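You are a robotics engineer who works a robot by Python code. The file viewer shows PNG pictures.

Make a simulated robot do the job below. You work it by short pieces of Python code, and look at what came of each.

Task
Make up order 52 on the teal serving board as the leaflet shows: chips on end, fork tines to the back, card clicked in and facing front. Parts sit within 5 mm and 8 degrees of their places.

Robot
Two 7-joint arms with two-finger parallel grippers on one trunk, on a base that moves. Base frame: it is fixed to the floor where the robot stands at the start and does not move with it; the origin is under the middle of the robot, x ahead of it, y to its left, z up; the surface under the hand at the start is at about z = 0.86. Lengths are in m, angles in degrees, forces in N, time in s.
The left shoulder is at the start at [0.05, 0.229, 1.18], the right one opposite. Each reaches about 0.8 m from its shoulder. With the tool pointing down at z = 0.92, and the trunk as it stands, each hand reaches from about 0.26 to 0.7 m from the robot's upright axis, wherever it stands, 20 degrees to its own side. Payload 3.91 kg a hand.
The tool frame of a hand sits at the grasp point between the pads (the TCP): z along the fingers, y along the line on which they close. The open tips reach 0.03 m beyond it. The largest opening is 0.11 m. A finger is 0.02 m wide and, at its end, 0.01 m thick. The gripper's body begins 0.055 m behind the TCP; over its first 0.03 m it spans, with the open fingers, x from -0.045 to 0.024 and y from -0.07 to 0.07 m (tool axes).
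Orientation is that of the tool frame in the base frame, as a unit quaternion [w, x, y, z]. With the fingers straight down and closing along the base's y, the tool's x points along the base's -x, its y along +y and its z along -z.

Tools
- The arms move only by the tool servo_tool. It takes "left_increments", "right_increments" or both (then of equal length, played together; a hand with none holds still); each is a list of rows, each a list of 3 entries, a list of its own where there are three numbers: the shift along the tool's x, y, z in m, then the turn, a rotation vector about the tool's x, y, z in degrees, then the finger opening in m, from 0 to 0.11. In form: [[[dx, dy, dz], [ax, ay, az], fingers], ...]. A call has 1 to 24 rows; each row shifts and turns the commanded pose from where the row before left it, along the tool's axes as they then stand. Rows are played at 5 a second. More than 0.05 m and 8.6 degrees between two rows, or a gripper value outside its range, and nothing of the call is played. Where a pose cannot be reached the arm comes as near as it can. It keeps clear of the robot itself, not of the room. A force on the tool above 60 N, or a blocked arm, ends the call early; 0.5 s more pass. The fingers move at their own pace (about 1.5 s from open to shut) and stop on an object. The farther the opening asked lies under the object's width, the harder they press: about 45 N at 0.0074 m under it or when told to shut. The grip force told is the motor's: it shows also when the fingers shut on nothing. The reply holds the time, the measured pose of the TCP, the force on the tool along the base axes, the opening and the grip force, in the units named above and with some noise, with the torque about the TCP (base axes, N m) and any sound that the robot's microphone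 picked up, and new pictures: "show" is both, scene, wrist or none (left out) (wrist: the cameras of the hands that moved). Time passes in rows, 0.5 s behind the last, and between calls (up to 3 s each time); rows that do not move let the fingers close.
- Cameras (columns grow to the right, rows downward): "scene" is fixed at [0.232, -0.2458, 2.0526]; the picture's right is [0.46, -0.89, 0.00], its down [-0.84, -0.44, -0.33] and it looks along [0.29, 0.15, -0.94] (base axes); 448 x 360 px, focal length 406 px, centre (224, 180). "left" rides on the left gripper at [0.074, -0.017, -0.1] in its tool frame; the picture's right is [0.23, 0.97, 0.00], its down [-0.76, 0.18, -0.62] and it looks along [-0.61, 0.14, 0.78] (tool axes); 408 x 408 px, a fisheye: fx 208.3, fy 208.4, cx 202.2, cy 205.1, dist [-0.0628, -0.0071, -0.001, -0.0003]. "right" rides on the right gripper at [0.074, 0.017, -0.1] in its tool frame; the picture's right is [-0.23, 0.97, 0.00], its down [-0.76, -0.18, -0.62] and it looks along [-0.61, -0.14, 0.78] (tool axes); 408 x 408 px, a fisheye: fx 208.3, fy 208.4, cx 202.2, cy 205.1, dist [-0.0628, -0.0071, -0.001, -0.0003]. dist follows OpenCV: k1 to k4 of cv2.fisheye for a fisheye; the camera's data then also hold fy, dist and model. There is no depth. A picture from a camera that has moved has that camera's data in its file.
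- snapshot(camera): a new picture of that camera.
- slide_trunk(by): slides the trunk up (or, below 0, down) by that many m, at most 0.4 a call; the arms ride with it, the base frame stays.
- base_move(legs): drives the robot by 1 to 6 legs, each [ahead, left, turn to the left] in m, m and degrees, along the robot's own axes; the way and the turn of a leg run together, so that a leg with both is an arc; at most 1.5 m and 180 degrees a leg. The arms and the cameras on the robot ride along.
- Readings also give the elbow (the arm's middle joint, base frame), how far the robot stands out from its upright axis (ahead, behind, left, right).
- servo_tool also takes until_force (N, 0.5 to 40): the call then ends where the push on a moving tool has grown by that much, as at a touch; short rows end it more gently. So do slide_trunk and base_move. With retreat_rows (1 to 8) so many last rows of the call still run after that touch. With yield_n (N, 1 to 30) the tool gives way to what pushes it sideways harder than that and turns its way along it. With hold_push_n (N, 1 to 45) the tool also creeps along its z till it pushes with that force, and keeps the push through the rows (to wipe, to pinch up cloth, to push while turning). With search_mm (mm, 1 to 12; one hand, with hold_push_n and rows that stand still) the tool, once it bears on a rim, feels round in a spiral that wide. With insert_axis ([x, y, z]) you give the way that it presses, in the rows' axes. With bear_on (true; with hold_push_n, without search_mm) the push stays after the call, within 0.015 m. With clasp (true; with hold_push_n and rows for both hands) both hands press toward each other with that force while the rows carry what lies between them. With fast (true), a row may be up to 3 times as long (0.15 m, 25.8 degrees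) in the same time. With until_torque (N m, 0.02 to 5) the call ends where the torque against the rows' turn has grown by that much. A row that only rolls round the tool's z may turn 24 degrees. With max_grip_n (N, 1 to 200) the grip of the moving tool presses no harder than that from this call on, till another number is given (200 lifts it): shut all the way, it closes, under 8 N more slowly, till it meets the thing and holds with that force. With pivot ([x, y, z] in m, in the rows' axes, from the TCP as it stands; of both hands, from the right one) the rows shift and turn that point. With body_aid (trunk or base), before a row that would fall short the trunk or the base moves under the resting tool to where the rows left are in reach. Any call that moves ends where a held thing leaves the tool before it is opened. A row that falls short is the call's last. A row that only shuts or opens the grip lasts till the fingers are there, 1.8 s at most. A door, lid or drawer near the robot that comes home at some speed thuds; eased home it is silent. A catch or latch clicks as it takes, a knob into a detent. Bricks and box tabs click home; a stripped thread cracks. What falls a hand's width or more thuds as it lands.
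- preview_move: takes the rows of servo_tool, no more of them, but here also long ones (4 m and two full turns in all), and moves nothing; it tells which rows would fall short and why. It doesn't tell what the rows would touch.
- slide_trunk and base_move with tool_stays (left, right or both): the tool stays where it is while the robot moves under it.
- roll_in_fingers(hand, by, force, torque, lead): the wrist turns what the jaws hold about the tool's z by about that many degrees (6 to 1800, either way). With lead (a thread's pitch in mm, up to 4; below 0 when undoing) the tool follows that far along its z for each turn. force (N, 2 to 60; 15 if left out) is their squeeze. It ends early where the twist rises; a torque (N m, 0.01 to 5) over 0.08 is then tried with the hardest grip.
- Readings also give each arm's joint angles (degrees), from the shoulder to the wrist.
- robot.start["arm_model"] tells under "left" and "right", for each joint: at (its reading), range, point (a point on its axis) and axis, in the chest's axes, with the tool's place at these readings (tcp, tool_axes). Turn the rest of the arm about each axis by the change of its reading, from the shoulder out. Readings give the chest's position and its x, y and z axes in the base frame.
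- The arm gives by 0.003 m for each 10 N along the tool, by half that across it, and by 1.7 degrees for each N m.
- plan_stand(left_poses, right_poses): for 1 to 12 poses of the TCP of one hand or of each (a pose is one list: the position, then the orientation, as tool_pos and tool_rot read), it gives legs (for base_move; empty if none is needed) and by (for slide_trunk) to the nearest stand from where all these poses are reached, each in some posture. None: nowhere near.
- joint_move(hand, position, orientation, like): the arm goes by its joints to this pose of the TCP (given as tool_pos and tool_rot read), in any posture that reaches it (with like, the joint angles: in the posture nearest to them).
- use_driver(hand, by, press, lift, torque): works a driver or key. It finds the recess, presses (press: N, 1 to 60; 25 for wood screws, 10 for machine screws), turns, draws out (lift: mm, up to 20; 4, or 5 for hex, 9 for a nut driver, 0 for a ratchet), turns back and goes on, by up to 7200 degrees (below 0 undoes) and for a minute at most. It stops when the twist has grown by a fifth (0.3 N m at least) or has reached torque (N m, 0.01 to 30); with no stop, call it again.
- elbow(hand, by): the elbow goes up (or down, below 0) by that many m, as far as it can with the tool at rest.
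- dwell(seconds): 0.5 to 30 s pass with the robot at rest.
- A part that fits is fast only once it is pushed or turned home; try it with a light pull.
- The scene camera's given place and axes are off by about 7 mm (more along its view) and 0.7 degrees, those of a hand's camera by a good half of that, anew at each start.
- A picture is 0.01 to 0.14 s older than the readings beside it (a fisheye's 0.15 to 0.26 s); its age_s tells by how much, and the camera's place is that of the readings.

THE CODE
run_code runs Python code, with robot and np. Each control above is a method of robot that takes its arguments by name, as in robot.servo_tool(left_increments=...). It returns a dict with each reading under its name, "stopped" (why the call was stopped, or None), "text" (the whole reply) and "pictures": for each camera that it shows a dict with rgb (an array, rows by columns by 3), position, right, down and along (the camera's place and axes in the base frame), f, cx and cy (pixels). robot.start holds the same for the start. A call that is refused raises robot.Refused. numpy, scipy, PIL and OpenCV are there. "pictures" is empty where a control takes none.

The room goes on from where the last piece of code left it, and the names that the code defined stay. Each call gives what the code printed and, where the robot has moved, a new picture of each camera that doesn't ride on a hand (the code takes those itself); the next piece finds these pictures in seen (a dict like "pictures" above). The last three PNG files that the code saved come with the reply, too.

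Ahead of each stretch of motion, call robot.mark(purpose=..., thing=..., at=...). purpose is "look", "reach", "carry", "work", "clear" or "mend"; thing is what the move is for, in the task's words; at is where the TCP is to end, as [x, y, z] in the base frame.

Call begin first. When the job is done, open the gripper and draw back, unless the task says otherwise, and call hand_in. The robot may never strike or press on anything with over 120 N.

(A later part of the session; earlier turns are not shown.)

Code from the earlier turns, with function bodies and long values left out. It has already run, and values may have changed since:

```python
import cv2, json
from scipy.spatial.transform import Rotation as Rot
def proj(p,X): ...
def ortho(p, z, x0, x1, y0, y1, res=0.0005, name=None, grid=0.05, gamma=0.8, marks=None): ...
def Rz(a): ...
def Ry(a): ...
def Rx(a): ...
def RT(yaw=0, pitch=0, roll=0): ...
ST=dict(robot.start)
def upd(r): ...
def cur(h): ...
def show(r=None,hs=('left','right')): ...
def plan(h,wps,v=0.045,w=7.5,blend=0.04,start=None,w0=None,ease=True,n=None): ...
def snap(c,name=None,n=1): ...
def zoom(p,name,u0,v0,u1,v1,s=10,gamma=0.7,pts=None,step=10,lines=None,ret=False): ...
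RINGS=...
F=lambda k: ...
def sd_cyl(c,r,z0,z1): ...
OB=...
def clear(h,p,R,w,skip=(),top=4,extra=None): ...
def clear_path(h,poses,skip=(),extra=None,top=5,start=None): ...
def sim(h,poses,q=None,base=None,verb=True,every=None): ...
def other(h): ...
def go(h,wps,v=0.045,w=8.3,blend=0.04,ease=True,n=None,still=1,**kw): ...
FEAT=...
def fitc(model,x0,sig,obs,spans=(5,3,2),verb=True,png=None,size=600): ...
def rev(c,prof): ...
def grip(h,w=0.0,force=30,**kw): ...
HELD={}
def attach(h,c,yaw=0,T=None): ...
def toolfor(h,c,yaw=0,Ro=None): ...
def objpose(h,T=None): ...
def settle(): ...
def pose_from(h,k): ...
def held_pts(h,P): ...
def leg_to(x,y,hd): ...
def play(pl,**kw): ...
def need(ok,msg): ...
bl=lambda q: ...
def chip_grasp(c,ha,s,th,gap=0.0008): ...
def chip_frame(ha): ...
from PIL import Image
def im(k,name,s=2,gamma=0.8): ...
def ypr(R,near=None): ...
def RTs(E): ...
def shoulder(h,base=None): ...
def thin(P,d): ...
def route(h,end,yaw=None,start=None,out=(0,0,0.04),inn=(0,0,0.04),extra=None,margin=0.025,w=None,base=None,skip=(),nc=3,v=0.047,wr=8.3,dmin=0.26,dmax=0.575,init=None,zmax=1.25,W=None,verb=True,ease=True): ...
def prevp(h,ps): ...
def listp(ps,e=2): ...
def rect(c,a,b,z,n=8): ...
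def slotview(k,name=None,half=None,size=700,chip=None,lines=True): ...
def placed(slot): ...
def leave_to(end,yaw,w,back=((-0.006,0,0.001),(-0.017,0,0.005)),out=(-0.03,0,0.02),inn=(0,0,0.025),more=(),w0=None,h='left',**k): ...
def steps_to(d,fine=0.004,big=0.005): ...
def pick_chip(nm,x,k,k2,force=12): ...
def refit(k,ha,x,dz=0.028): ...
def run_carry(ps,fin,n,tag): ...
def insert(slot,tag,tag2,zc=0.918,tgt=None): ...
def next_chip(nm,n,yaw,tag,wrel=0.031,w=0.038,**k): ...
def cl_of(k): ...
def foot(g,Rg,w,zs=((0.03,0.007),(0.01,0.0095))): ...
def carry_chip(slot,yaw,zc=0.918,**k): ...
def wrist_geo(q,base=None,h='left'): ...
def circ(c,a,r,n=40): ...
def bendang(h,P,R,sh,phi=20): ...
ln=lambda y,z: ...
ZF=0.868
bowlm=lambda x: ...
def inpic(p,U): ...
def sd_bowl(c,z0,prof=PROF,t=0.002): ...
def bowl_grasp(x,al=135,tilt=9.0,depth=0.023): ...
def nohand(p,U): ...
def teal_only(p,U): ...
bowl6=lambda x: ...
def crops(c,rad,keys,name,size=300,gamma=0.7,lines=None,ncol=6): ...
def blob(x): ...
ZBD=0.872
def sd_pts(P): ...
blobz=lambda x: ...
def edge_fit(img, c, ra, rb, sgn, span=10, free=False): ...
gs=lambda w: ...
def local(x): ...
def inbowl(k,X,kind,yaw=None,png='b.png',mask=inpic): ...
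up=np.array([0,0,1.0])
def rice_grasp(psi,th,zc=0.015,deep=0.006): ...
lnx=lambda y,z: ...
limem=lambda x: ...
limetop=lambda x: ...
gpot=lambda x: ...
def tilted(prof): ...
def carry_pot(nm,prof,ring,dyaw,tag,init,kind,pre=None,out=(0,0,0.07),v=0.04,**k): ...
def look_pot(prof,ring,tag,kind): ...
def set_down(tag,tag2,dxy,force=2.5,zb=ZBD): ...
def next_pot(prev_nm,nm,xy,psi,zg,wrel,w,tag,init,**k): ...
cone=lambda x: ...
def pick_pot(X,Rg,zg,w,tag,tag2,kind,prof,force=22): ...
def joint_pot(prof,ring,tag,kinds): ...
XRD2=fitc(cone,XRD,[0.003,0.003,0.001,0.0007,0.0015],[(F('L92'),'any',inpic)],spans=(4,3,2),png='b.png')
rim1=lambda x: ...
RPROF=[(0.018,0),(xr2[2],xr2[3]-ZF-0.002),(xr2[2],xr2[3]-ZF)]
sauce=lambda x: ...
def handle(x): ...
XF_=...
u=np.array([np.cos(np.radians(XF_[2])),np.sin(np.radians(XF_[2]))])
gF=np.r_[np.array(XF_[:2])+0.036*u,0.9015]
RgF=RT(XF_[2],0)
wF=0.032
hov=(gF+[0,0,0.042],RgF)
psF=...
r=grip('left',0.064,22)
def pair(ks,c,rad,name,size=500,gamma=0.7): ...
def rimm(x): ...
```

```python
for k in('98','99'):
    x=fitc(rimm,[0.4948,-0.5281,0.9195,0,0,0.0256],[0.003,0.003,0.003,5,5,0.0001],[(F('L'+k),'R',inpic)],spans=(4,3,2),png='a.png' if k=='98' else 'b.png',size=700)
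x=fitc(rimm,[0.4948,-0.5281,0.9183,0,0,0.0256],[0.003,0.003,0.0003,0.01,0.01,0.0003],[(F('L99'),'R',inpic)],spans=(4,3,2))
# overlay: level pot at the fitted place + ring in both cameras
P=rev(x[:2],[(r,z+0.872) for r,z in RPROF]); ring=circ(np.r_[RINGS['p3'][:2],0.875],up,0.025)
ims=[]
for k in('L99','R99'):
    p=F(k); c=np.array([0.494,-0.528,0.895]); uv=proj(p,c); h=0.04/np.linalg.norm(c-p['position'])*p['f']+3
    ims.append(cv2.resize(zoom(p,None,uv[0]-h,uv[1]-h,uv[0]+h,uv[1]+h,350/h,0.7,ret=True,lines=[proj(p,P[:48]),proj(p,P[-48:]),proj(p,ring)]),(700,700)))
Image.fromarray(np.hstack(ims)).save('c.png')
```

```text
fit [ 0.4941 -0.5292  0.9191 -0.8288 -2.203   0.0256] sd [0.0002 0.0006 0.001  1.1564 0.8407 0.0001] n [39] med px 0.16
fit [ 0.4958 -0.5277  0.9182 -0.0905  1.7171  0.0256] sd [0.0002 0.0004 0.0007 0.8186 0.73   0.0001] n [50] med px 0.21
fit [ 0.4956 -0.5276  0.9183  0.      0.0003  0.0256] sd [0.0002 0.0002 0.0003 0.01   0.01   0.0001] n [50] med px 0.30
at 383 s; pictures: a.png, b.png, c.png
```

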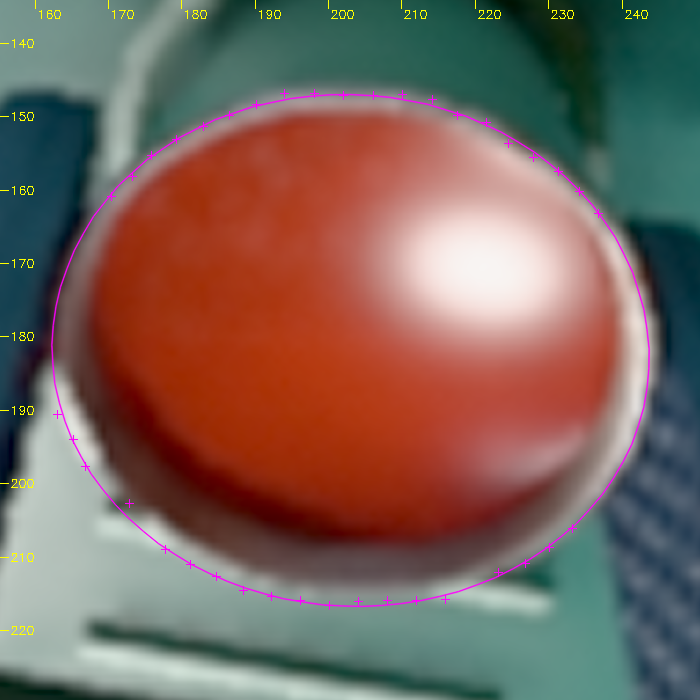

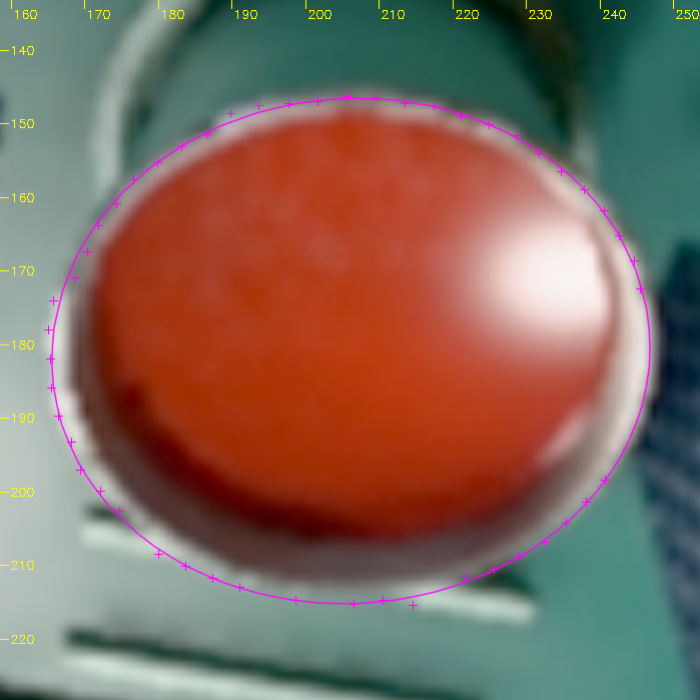

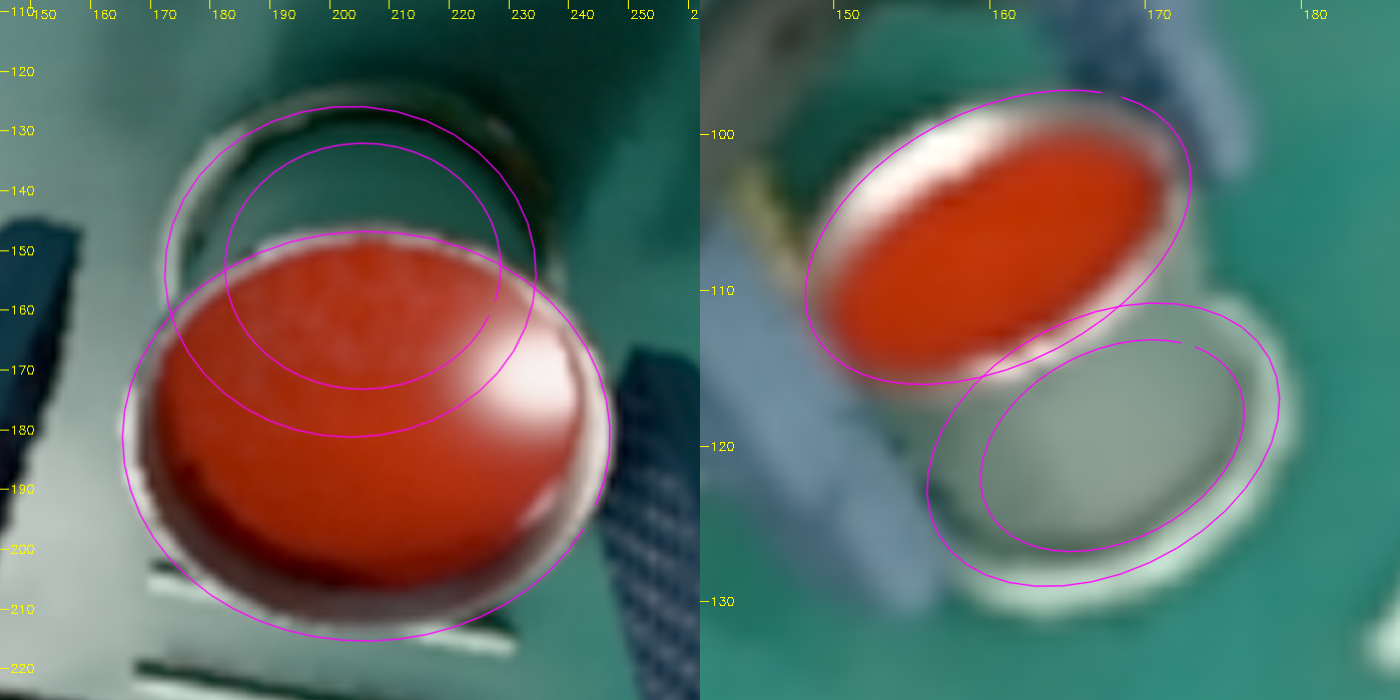

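```python
OB['red']=sd_cyl((0.4956,-0.5276),0.0265,0.87,0.919)
pose_from('left','L99'); wF=0.030
psF=leave_to(hov,XF_[2]-ypr(cur('left')[1])[0],wF,back=((0.001,0,0.01),(0.0015,0,0.034)),w0=0.064,out=0.035*up,inn=(0,0,0.02),more=[(gF,RgF,wF)],margin=0.038,W=0.064,init=np.array([[0.51,-0.38,1.03],[0.55,-0.12,1.03],[0.65,0.12,1.0]]))
sim('left',psF)
psF[2]=(psF[2][0],psF[2][1],0.064); listp(psF,3); cl=clear_path('left',psF[2:],start=psF[1][:2]); print(cl); need(cl[0][0]>10,'clear')
robot.mark(purpose='reach',thing='fork',at=[float(x) for x in gF])
k=max(0,len(psF)-24)
if k: play({'left':psF[:k]})
r=play({'left':psF[k:]}); settle(); show(r,('left',))
snap('left','L100',4); snap('right','R100',4); snap('scene','S100',4); im('L100','a.png'); im('R100','b.png')
```

```text
21 rows [(15.6, 'f:red', 0), (30.7, 'b:card', 10), (33.6, 'f:fork', 20), (34.9, 'f:bowl', 5), (37.7, 'f:brass', 1), (39.6, 'f:trayB', 20), (44.5, 'f:rice', 9)]
every row is in reach
left err 0.0000 margin 12 dmax 0.556 q [ 85.  87. -93.  59.  94. -82. -87.] elbow [0.48 0.24 1.17]
0 [ 0.495 -0.527  0.936] [-90.   0.  -0.] 0.064
3 [ 0.502 -0.493  0.986] [-90.   0.  -0.] 0.03
6 [ 0.528 -0.356  0.993] [-90.   0.   0.] 0.03
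9 [ 0.553 -0.219  0.994] [-90.   0.   0.] 0.03
12 [ 0.591 -0.085  0.992] [-89.   0.   1.] 0.03
15 [0.65  0.042 0.981] [-89.   0.   1.] 0.03
18 [0.721 0.162 0.97 ] [-89.   0.   0.] 0.03
21 [0.773 0.244 0.951] [-88.   0.   0.] 0.03
22 [0.776 0.249 0.944] [-88.  -0.   0.] 0.03
[(16.4, 'f:red', 0), (30.7, 'b:card', 10), (33.6, 'f:fork', 20), (34.9, 'f:bowl', 5), (37.7, 'f:brass', 1)]
t 389.1 stopped None base [0.1328, -0.186, -30.0] chest [0.1353, -0.1845, 1.1783]
  left [0.7726 0.2482 0.944 ] z [ 0.001  0.001 -1.   ] y [1.    0.031 0.001] w 0.0302 g 0.1 F [0.3, -0.1, 0.0] T [0.01, -0.03, -0.03] 
    q [69.3, 87.4, -77.5, 59.9, 93.3, -82.3, -86.2] elb [0.4765, 0.2408, 1.171]
   left joints allow a turn about the tool's z of [80.0, -250.0]
at 389 s; pictures: scene, a.png, b.png
```

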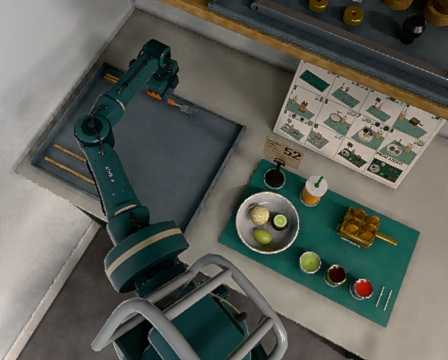

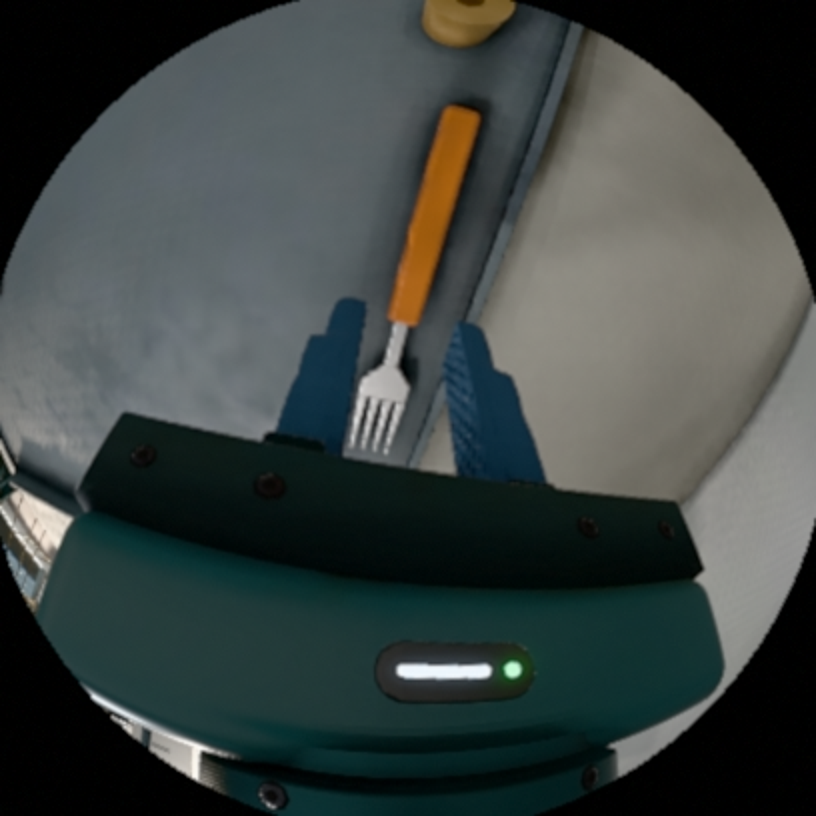

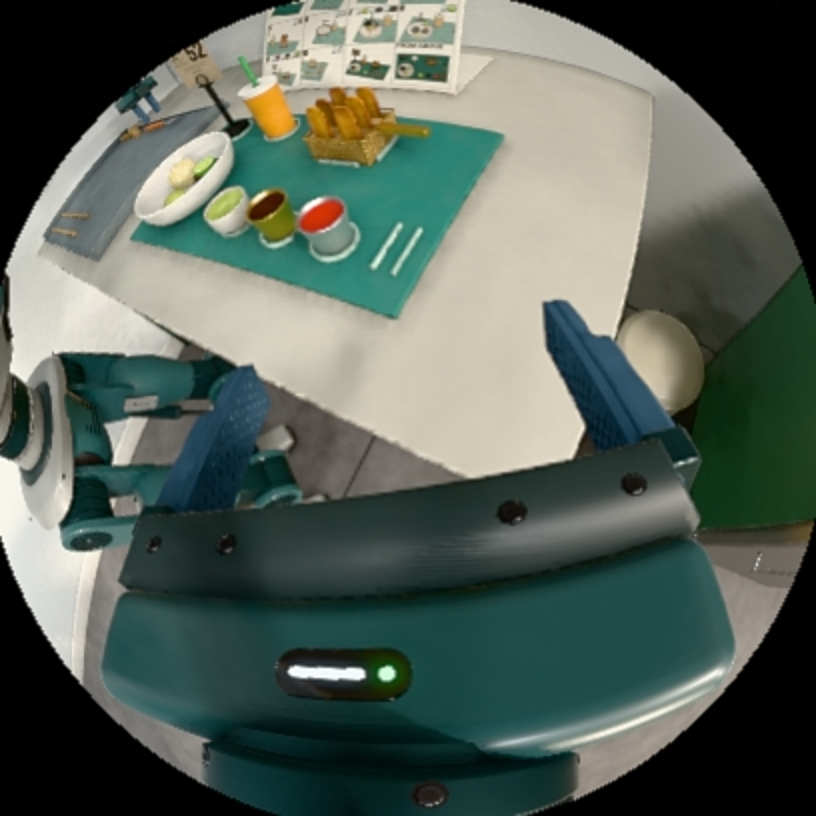

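```python
p=F('L100'); print(p['T'][0])
XF2=fitc(handle,XF_,[0.003,0.003,2,0.003,0.002,0.002],[(p,'or',inpic)],spans=(5,3,2),png='a.png',size=900)
XF3=fitc(handle,XF2,[0.003,0.003,2,0.003,0.002,0.003],[(p,'or',inpic),(F('L69'),'or',inpic),(F('R6'),'or',inpic),(F('L62'),'or',inpic)],spans=(3,2),png='c.png',size=400)
ortho(p,0.876,0.73,0.82,0.13,0.36,0.0002,'b.png',0.02,0.8)
```

```text
[0.7736 0.248  0.9437]
fit [  0.7743   0.2847 -88.6386   0.05     0.0067   0.0133] sd [0.0002 0.0004 0.1454 0.0006 0.0002 0.0019] n [60] med px 0.07
fit [  0.7744   0.2848 -88.5083   0.0498   0.0066   0.0138] sd [0.0001 0.0002 0.1227 0.0002 0.0001 0.0002] n [60, 57, 56, 45] med px 0.15
at 389 s; pictures: a.png, c.png, b.png
```

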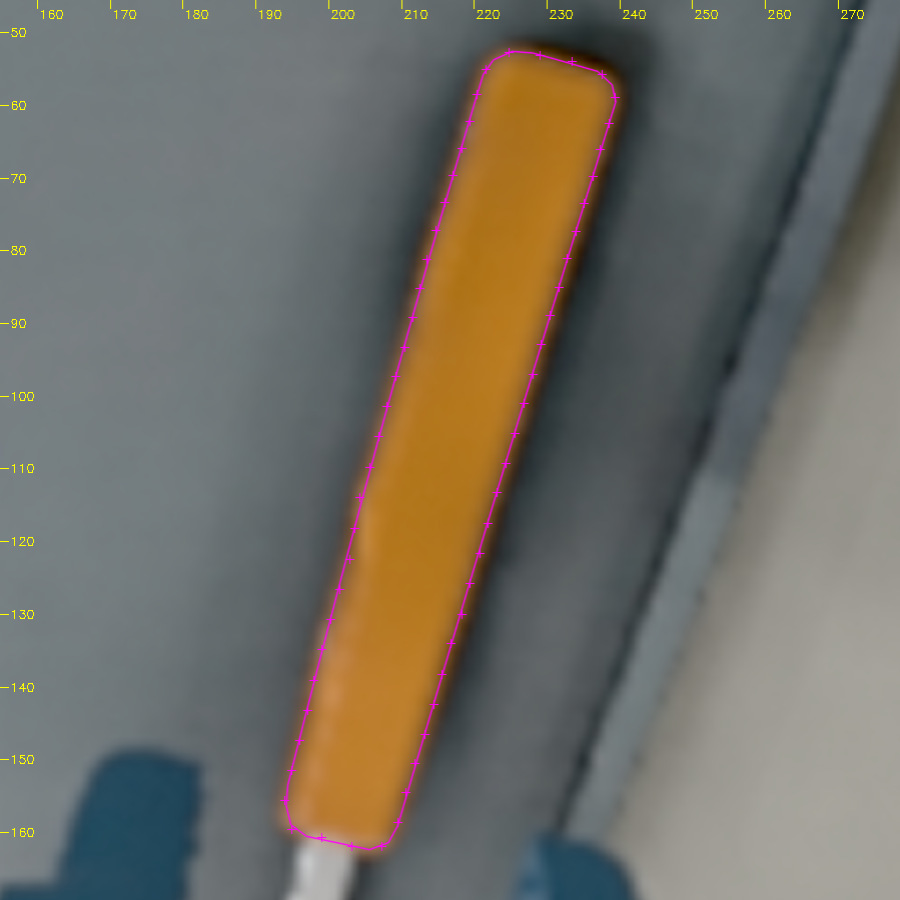

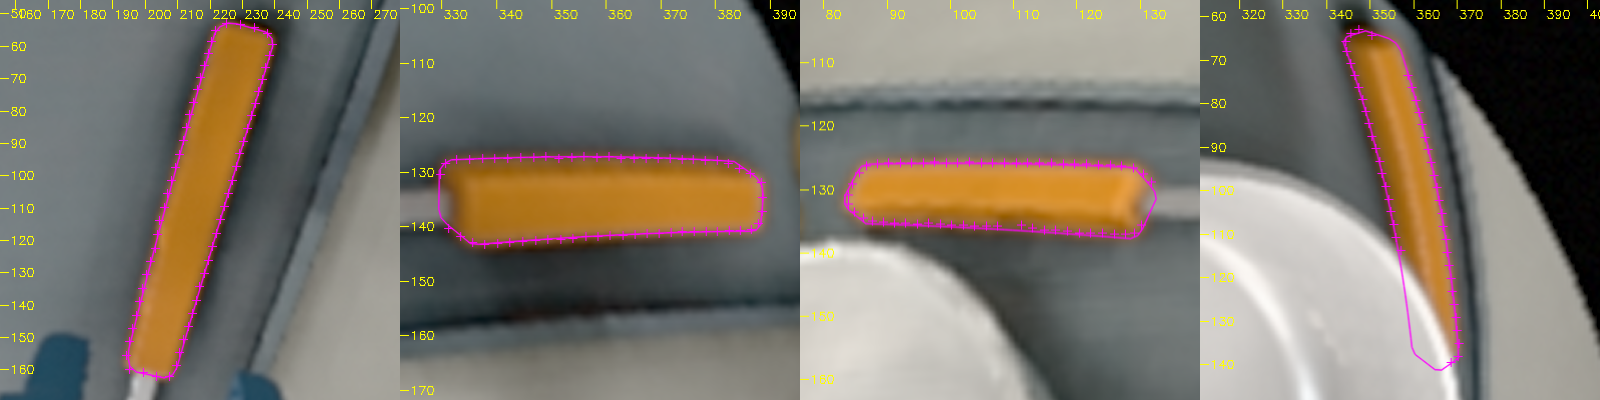

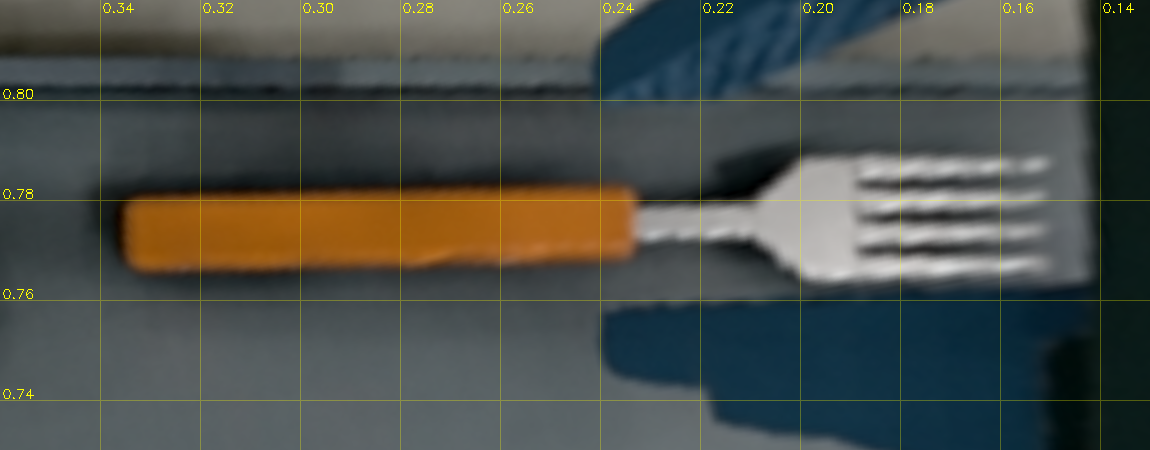

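```python
pose_from('left','L100')
u=np.array([np.cos(np.radians(XF2[2])),np.sin(np.radians(XF2[2]))])
gF=np.r_[XF2[:2]+0.037*u,0.9012]; RgF=RT(XF2[2],0); wF=0.027
print(gF,clear('left',gF,RgF,wF,top=4))
p0=cur('left')[0]
robot.mark(purpose='reach',thing='fork',at=[float(x) for x in gF])
r=go('left',[(np.r_[gF[:2],p0[2]-0.018],RgF,wF),(gF,RgF,wF)],v=0.018,blend=0.008,still=0); print(cur('left')[0],ST['left_wrist_force'])
need(np.linalg.norm(ST['left_wrist_force'])<5,'force')
r=grip('left',0.0,30); settle(); show(None,('left',)); print(ST['left_mean force'])
snap('left','L101',4); im('L101','a.png'); p=F('L101'); print(p['T'][0]); pose_from('left','L101')
XF4=fitc(handle,XF2,[0.003,0.003,2,0.0002,0.0002,0.0003],[(p,'or',inpic)],spans=(5,3,2),png='b.png',size=900)
```

```text
[0.7752 0.2477 0.9012] [(2.1, 'f:fork'), (4.4, 'f:trayB'), (5.2, 'f:trayfloor'), (13.2, 'f:counter')]
[0.7751 0.2485 0.901 ] [-0.6, 0.2, 0.6]
t 392.2 stopped None base [0.1328, -0.186, -30.0] chest [0.1353, -0.1845, 1.1783]
  left [0.7751 0.2486 0.9012] z [-0.004 -0.001 -1.   ] y [ 1.     0.02  -0.004] w 0.013 g 26.1 F [0.5, -0.5, 0.2] T [-0.01, 0.04, 0.01] 
    q [64.3, 84.7, -79.9, 56.4, 96.9, -76.1, -88.3] elb [0.4825, 0.2306, 1.1599]
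[-0.04, -0.25, -0.13]
[0.7749 0.2483 0.9006]
fit [  0.774    0.2856 -89.1919   0.05     0.0068   0.0133] sd [0.0001 0.0002 0.2066 0.0002 0.0001 0.0003] n [47] med px 0.23
at 392 s; pictures: scene, a.png, b.png
```

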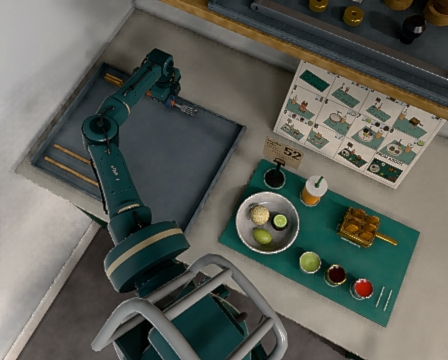

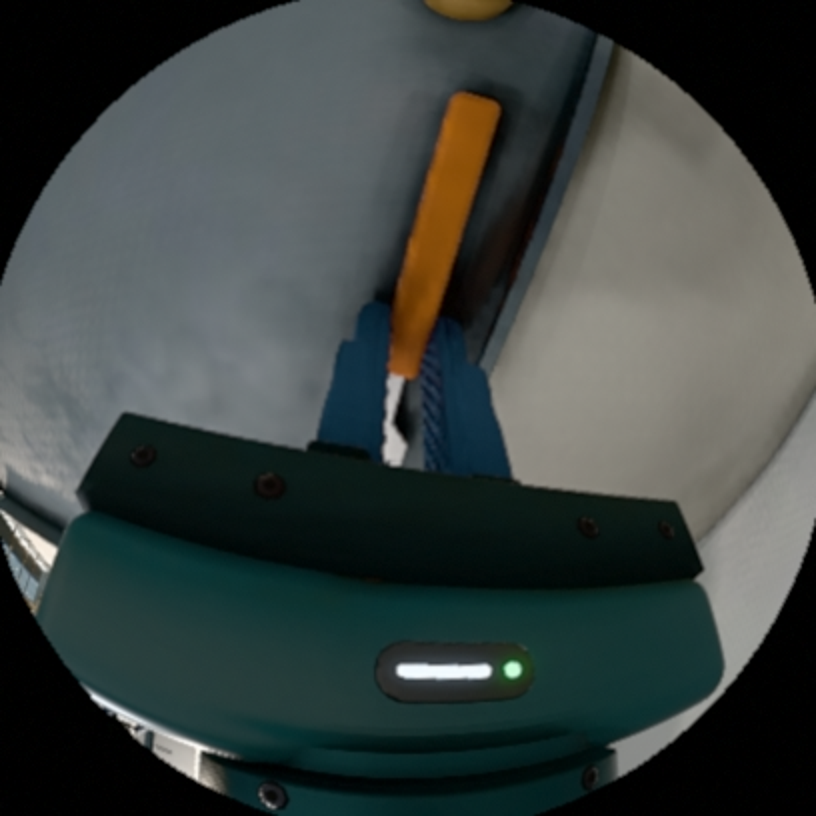

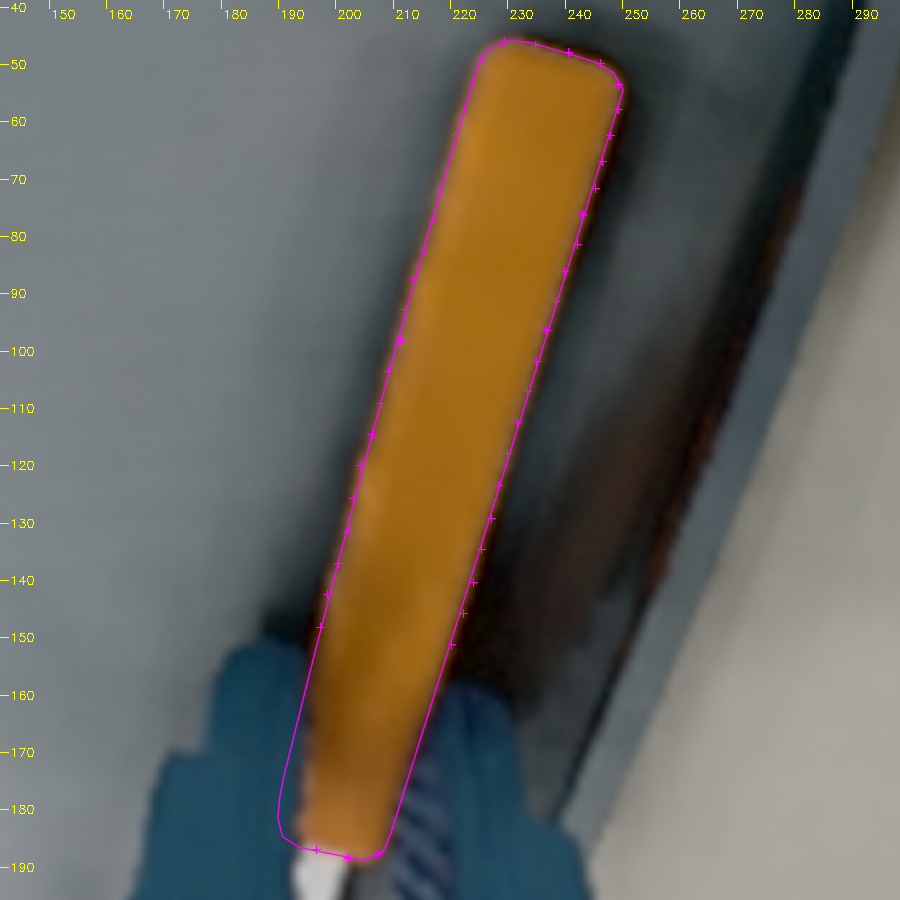

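```python
attach('left',np.r_[XF4[:2],ZF],XF4[2]); print(HELD['left'][0])
FK=np.array([[x,y,z] for x in np.linspace(-0.05,0.05,6) for y in(-0.007,0.007) for z in(0,0.014)]+[[x,y,z] for x in np.linspace(0.06,0.135,6) for y in(-0.013,0.013) for z in(0.002,0.012)])
OB.pop('fork',None); ex=held_pts('left',FK)
p0,R0=cur('left')
ps=plan('left',[(p0+[0,0,0.04],R0,0.0),(np.array([0.705,0.175,0.985]),RT(-75,0),0.0)],v=0.04,blend=0.025)
listp(ps,1); print(clear_path('left',ps[1:],extra=ex,start=ps[0][:2])); need(prevp('left',ps),'reach')
tp,Rp=toolfor('left',[0.509,-0.598,ZBD],0); print(tp,ypr(Rp))
robot.mark(purpose='carry',thing='fork',at=[float(x) for x in tp])
r=play({'left':ps}); show(r,('left',))
snap('left','L102',2); im('L102','a.png'); print(leg_to(0.1345,-0.27,-30))
```

```text
[0.0374 0.     0.0326]
0 [0.775 0.248 0.918] [-89.   0.  -0.] 0.0
1 [0.768 0.241 0.943] [-88.   0.  -0.] 0.0
2 [0.748 0.22  0.958] [-84.   0.  -0.] 0.0
3 [0.728 0.199 0.971] [-79.   0.  -0.] 0.0
4 [0.712 0.183 0.98 ] [-76.   0.  -0.] 0.0
5 [0.705 0.175 0.985] [-75.  -0.   0.] 0.0
[(26.4, 'x:trayB', 0), (27.9, 'x:trayfloor', 0), (30.5, 'f:trayfloor', 0), (31.4, 'f:trayB', 0), (32.5, 'x:strawhold', 0)]
every row is in reach
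[ 0.5463 -0.5976  0.9046] [ 0.3161  0.1307 -0.2744]
t 393.9 stopped None base [0.1328, -0.186, -30.0] chest [0.1354, -0.1845, 1.1783]
  left [0.7051 0.1744 0.9837] z [ 0.008  0.001 -1.   ] y [0.965 0.261 0.008] w 0.013 g 27.1 F [0.7, -1.0, -0.4] T [0.0, 0.02, -0.02] 
    q [68.1, 100.0, -73.1, 92.4, 93.4, -84.9, -52.2] elb [0.4204, 0.2718, 1.1982]
   left joints allow a turn about the tool's z of [120.0, -220.0]
[0.04190626702267431, -0.07453225608136839, -0.09948389844757699]
at 394 s; pictures: scene, a.png
```

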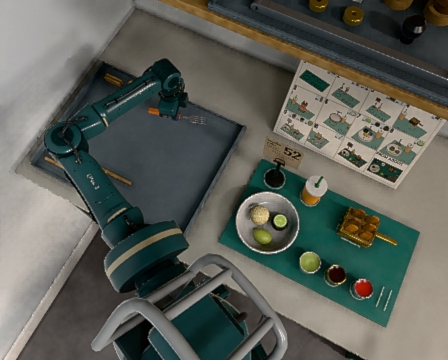

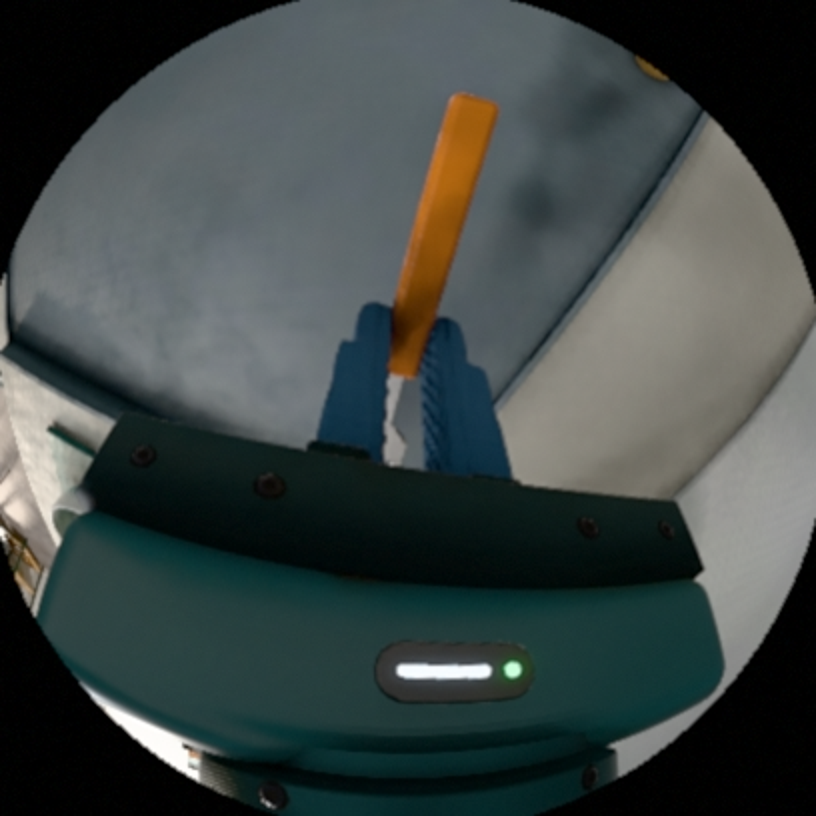

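```python
robot.mark(purpose='carry',thing='fork',at=[float(x) for x in tp])
r=upd(robot.base_move(legs=[leg_to(0.1345,-0.27,-30)])); print(r['text'][:300]); show(r)
snap('left','L103',2); snap('right','R103',4); snap('scene','S103',4); im('L103','a.png'); im('R103','b.png'); print(shoulder('left'))
```

```text
time_s: 395.5
left_tool_pos: [0.7046, 0.0879, 0.9848]
left_tool_rot: [0.001, 0.609, 0.793, 0.002]
left_wrist_force: [0.1, 0.3, -0.1]
left_ft_torque: [-0.01, 0.01, 0.05]
left_width: 0.013
left_gripper_force: 26.0
left_joint angles: [68.1, 99.8, -72.9, 92.1, 93.3, -85.3, -52.3]
left_elbow: [0.4202, 0.
t 395.5 stopped None base [0.1353, -0.2715, -30.1] chest [0.134, -0.2717, 1.1793]
  left [0.7046 0.0879 0.9848] z [ 0.004  0.002 -1.   ] y [0.966 0.258 0.004] w 0.013 g 26.0 F [0.1, 0.3, -0.1] T [-0.01, 0.01, 0.05] 
    q [68.1, 99.8, -72.9, 92.1, 93.3, -85.3, -52.3] elb [0.4202, 0.1865, 1.1984]
  right [ 0.3282 -0.8187  1.0717] z [ 0.669  0.468 -0.577] y [ 0.571 -0.821 -0.003] w 0.1097 g 0.0 F [0.2, 0.4, 0.4] T [-0.02, 0.0, 0.03] 
    q [30.6, 87.3, -28.3, 96.3, -43.0, 65.5, -67.3] elb [-0.0675, -0.7766, 1.1701]
[ 0.2917 -0.0983  1.1793]
at 395 s; pictures: scene, a.png, b.png
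```

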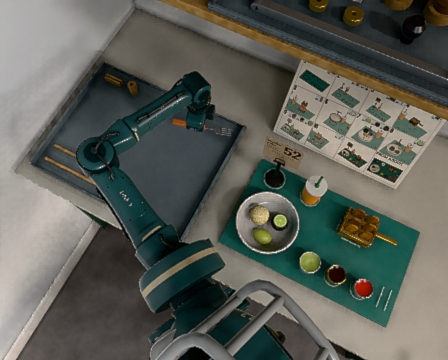

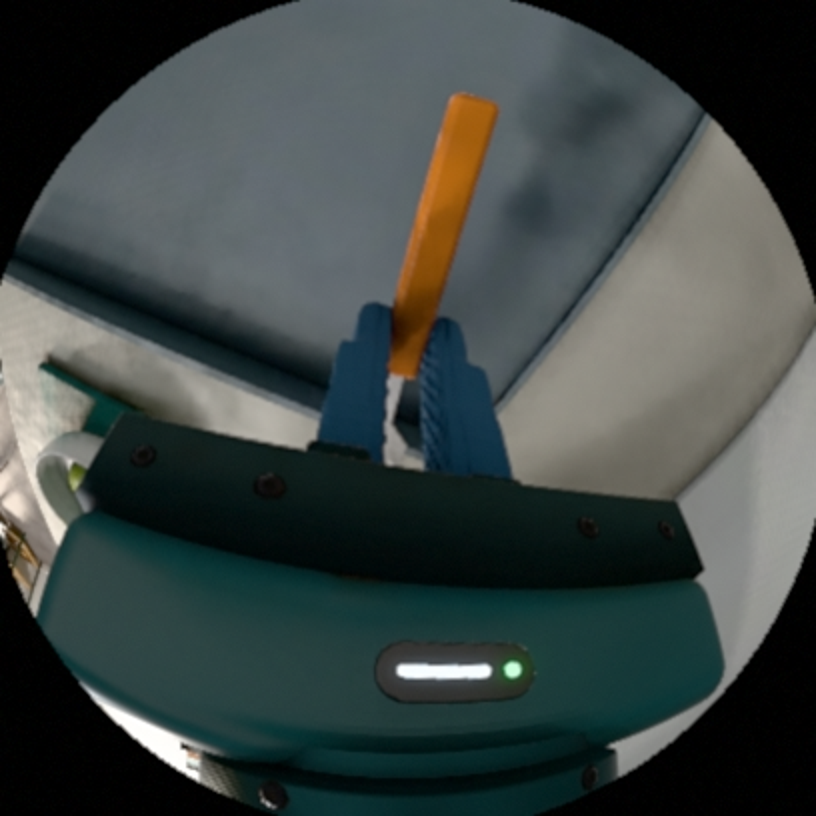

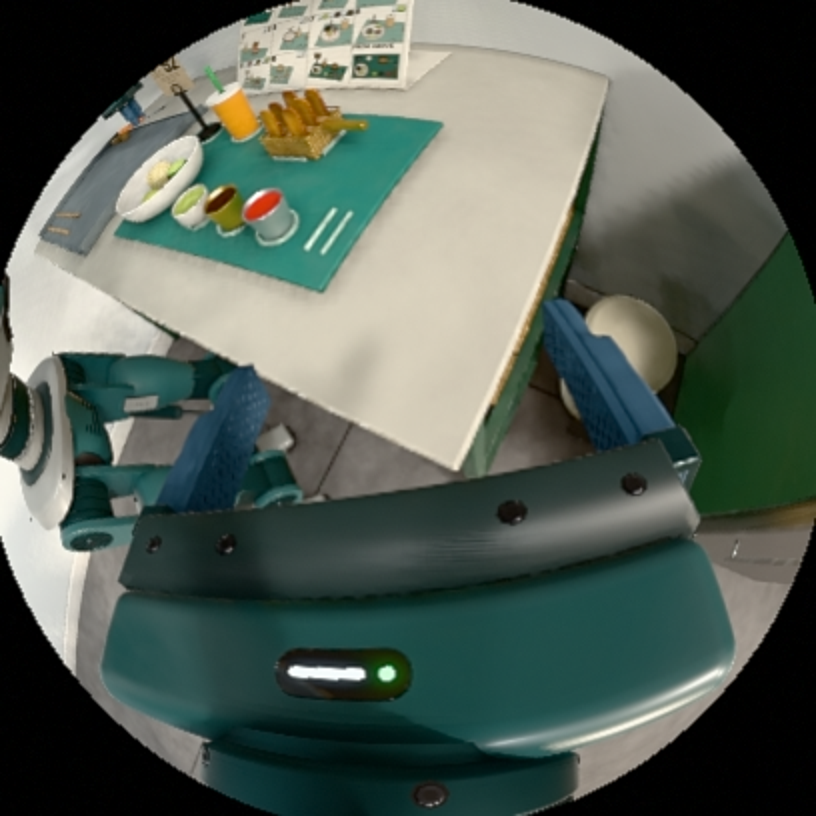

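```python
other('left'); ex=held_pts('left',FK)
tp,Rp=toolfor('left',[0.509,-0.598,ZBD],0); Rp=RT(ypr(Rp)[0],0)
hovp=(tp+[0,0,0.022],Rp)
psP=route('left',hovp,yaw=ypr(Rp)[0]-ypr(cur('left')[1])[0],out=(-0.03,-0.03,0.005),inn=(0,0,0.03),extra=ex,margin=0.032,w=0.0,W=0.014,level=True,v=0.045,init=np.array([[0.58,-0.08,1.0],[0.54,-0.3,1.0],[0.52,-0.52,1.0]]),dmin=0.255)
listp(psP,2); print(prevp('left',psP+[(tp,Rp,0.0)])); sim('left',psP); print(clear_path('left',psP[:-3],extra=ex,top=8)); print(clear('left',tp,Rp,0.03,extra=ex,top=8))
```

```text
21 rows [(17.0, 'x:basket', 20), (23.9, 'x:board', 20), (26.6, 'f:board', 20), (30.2, 'x:red', 17), (30.8, 'x:card', 4), (31.7, 'x:bowl', 5), (32.0, 'x:cup', 9)]
0 [0.694 0.077 0.986] [-75.  -0.   0.] 0.0
2 [0.652 0.018 0.986] [-70.  -0.   0.] 0.0
4 [ 0.606 -0.057  0.986] [-60.  -0.   0.] 0.0
6 [ 0.566 -0.134  0.999] [-48.  -0.   0.] 0.0
8 [ 0.54  -0.216  1.014] [-37.  -0.   0.] 0.0
10 [ 0.52  -0.302  1.016] [-31.  -0.   0.] 0.0
12 [ 0.503 -0.388  1.011] [-26.  -0.   0.] 0.0
14 [ 0.491 -0.474  1.002] [-22.  -0.   0.] 0.0
16 [ 0.493 -0.56   0.986] [-15.  -0.   0.] 0.0
18 [ 0.535 -0.6    0.952] [-2. -0.  0.] 0.0
20 [ 0.546 -0.598  0.927] [ 0. -0.  0.] 0.0
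every row is in reach
True
left err 0.0000 margin 9 dmax 0.564 q [ 85.  -7. -94.  53.  88. -84.  90.] elbow [ 0.53 -0.3   1.15]
[(30.2, 'x:red', 17), (30.8, 'x:card', 4), (31.7, 'x:bowl', 5), (32.0, 'x:cup', 9), (32.3, 'f:red', 17), (32.3, 'x:stand', 5), (36.0, 'x:chip-11', 12), (37.5, 'f:bowl', 6)]
[(1.9, 'x:board'), (4.6, 'f:board'), (13.9, 'x:counter'), (16.6, 'f:counter'), (29.5, 'x:basket'), (31.2, 'f:red'), (36.8, 'x:red'), (40.7, 'b:red')]
at 395 s; pictures: scene
```

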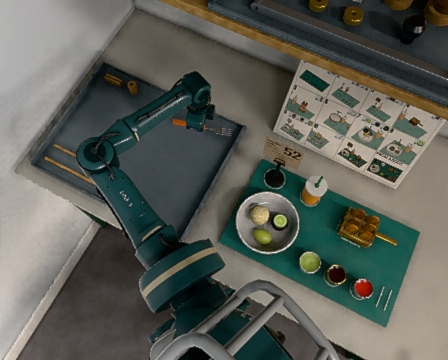

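```python
robot.mark(purpose='carry',thing='fork',at=[float(x) for x in tp])
r=play({'left':psP}); settle(); show(r,('left',))
snap('left','L104',4); snap('right','R104',4); snap('scene','S104',4); im('L104','a.png'); im('R104','b.png')
p=F('L104'); print(p['T'][0],ypr(p['T'][1]))
ortho(p,0.874,0.42,0.62,-0.66,-0.48,0.0002,'c.png',0.02,0.8)
```

```text
t 400.6 stopped None base [0.1353, -0.2719, -30.1] chest [0.1337, -0.2708, 1.1766]
  left [ 0.5468 -0.5979  0.9272] z [-0.002  0.002 -1.   ] y [-0.008  1.     0.002] w 0.013 g 26.5 F [0.0, 0.7, -0.8] T [0.02, 0.01, 0.01] 
    q [79.8, -7.2, -84.5, 52.2, 78.0, -89.3, 89.4] elb [0.5215, -0.3009, 1.1244]
   left joints allow a turn about the tool's z of [260.0, -80.0]
[ 0.5475 -0.5981  0.9266] [ 0.3885 -0.1325  0.099 ]
at 401 s; pictures: scene, a.png, b.png, c.png
```

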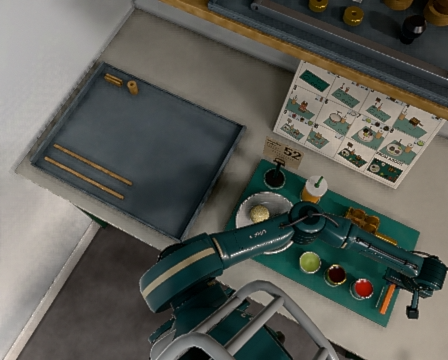

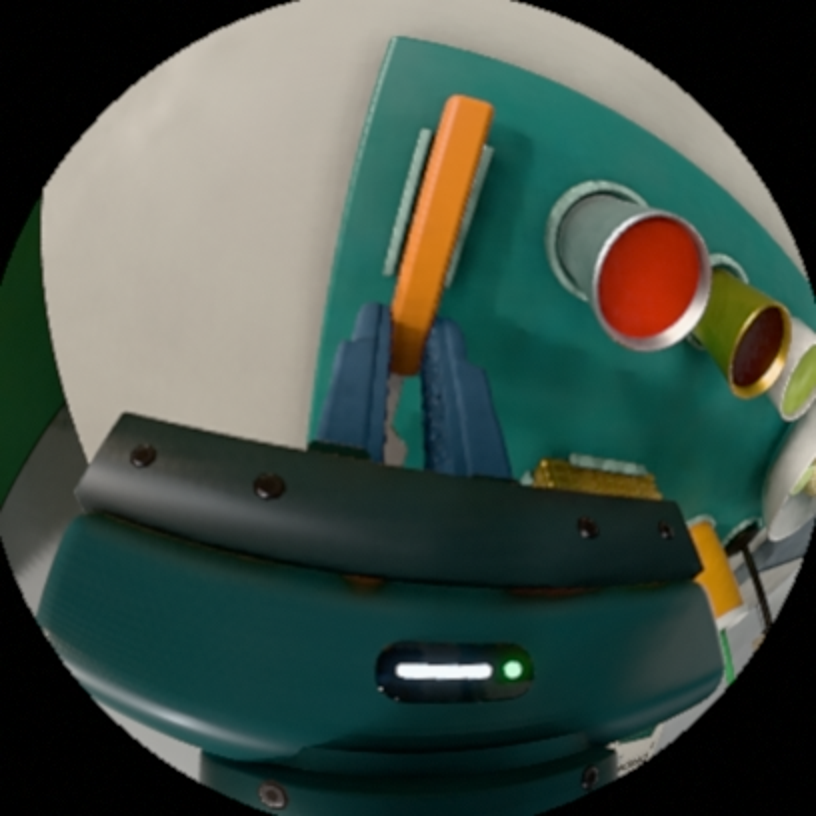

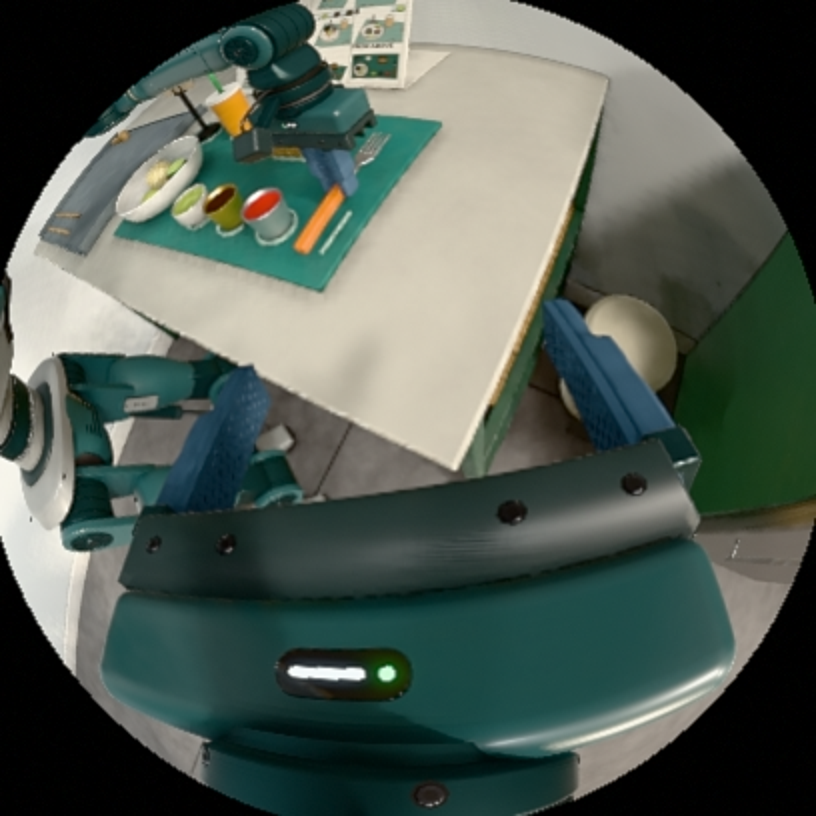

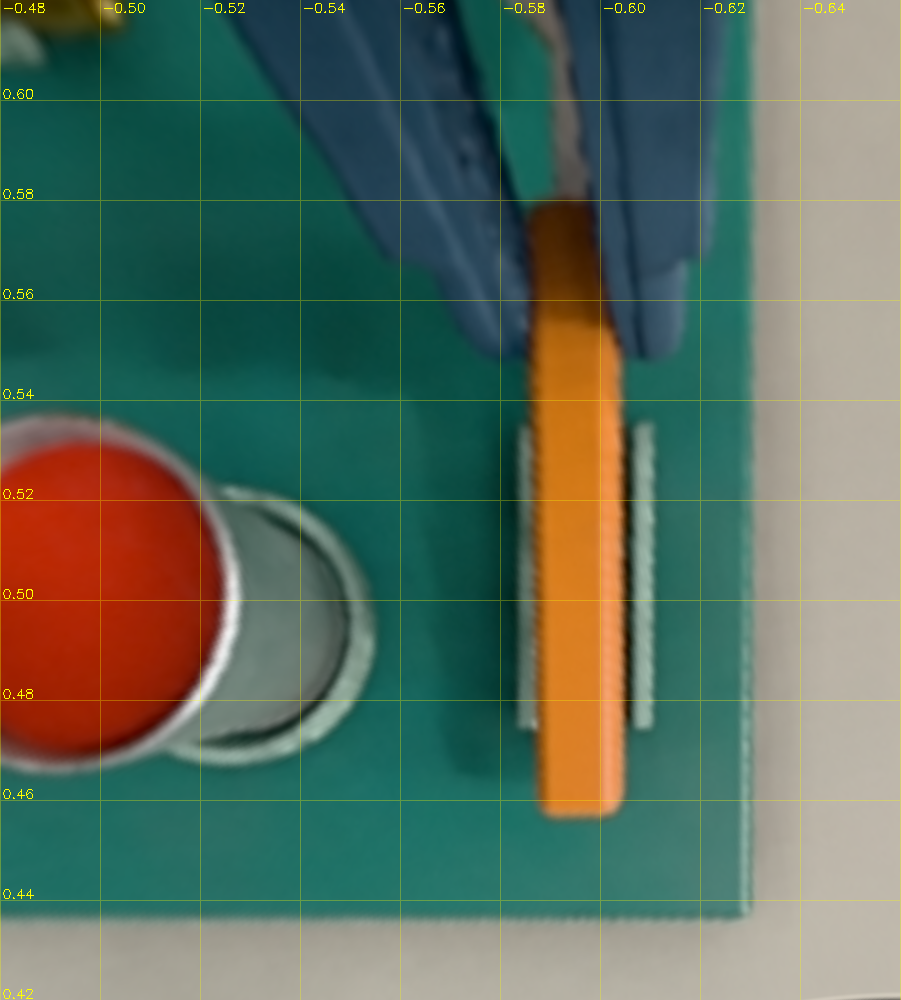

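```python
HP=(handle([0,0,0,0.05,0.0068,0.0135])-[0,0,ZF+0.00675])
def hand6(x): return HP@(Rz(x[3])@Ry(x[4])@Rx(x[5])).T+x[:3]
pose_from('left','L104'); c,Ro=objpose('left'); print(c,np.degrees(np.arctan2(Ro[1,0],Ro[0,0])))
t,R=cur('left')
notfing=lambda p,U: inpic(p,U)&((U[:,1]<150)|(U[:,1]>183))
X6=fitc(hand6,np.r_[c+[0,0,0.00675],0,0,0],[0.002,0.002,0.002,2,3,8],[(F('L104'),'or',notfing),(F('R104'),'or',lambda p,U:U[:,1]>101)],spans=(4,3,2),png='a.png',size=700)
X6b=fitc(hand6,np.r_[c+[0,0,0.00675],0,0,0],[0.002,0.002,0.001,2,3,8],[(F('L104'),'or',notfing)],spans=(4,3,2))
ims=[zoom(F(k),None,180,35,260,200,5,0.8,ret=True) for k in('L101','L102','L103','L104')]
Image.fromarray(np.hstack(ims)).save('b.png')
a=ortho(F('L104'),0.875,0.46,0.55,-0.62,-0.575,0.0001,'c.png',0.01,0.8)
```

```text
[ 0.5101 -0.5983  0.8942] 0.07331702878721469
fit [ 0.5109 -0.599   0.8978  0.3861 -2.0334  1.588 ] sd [0.0002 0.0001 0.0004 0.2458 0.8611 1.0462] n [46, 37] med px 0.22
fit [ 0.511  -0.5991  0.8978  0.4842 -0.9973  1.7625] sd [0.0004 0.0002 0.0012 0.3412 2.3277 1.6523] n [46] med px 0.14
at 401 s; pictures: a.png, b.png, c.png
```

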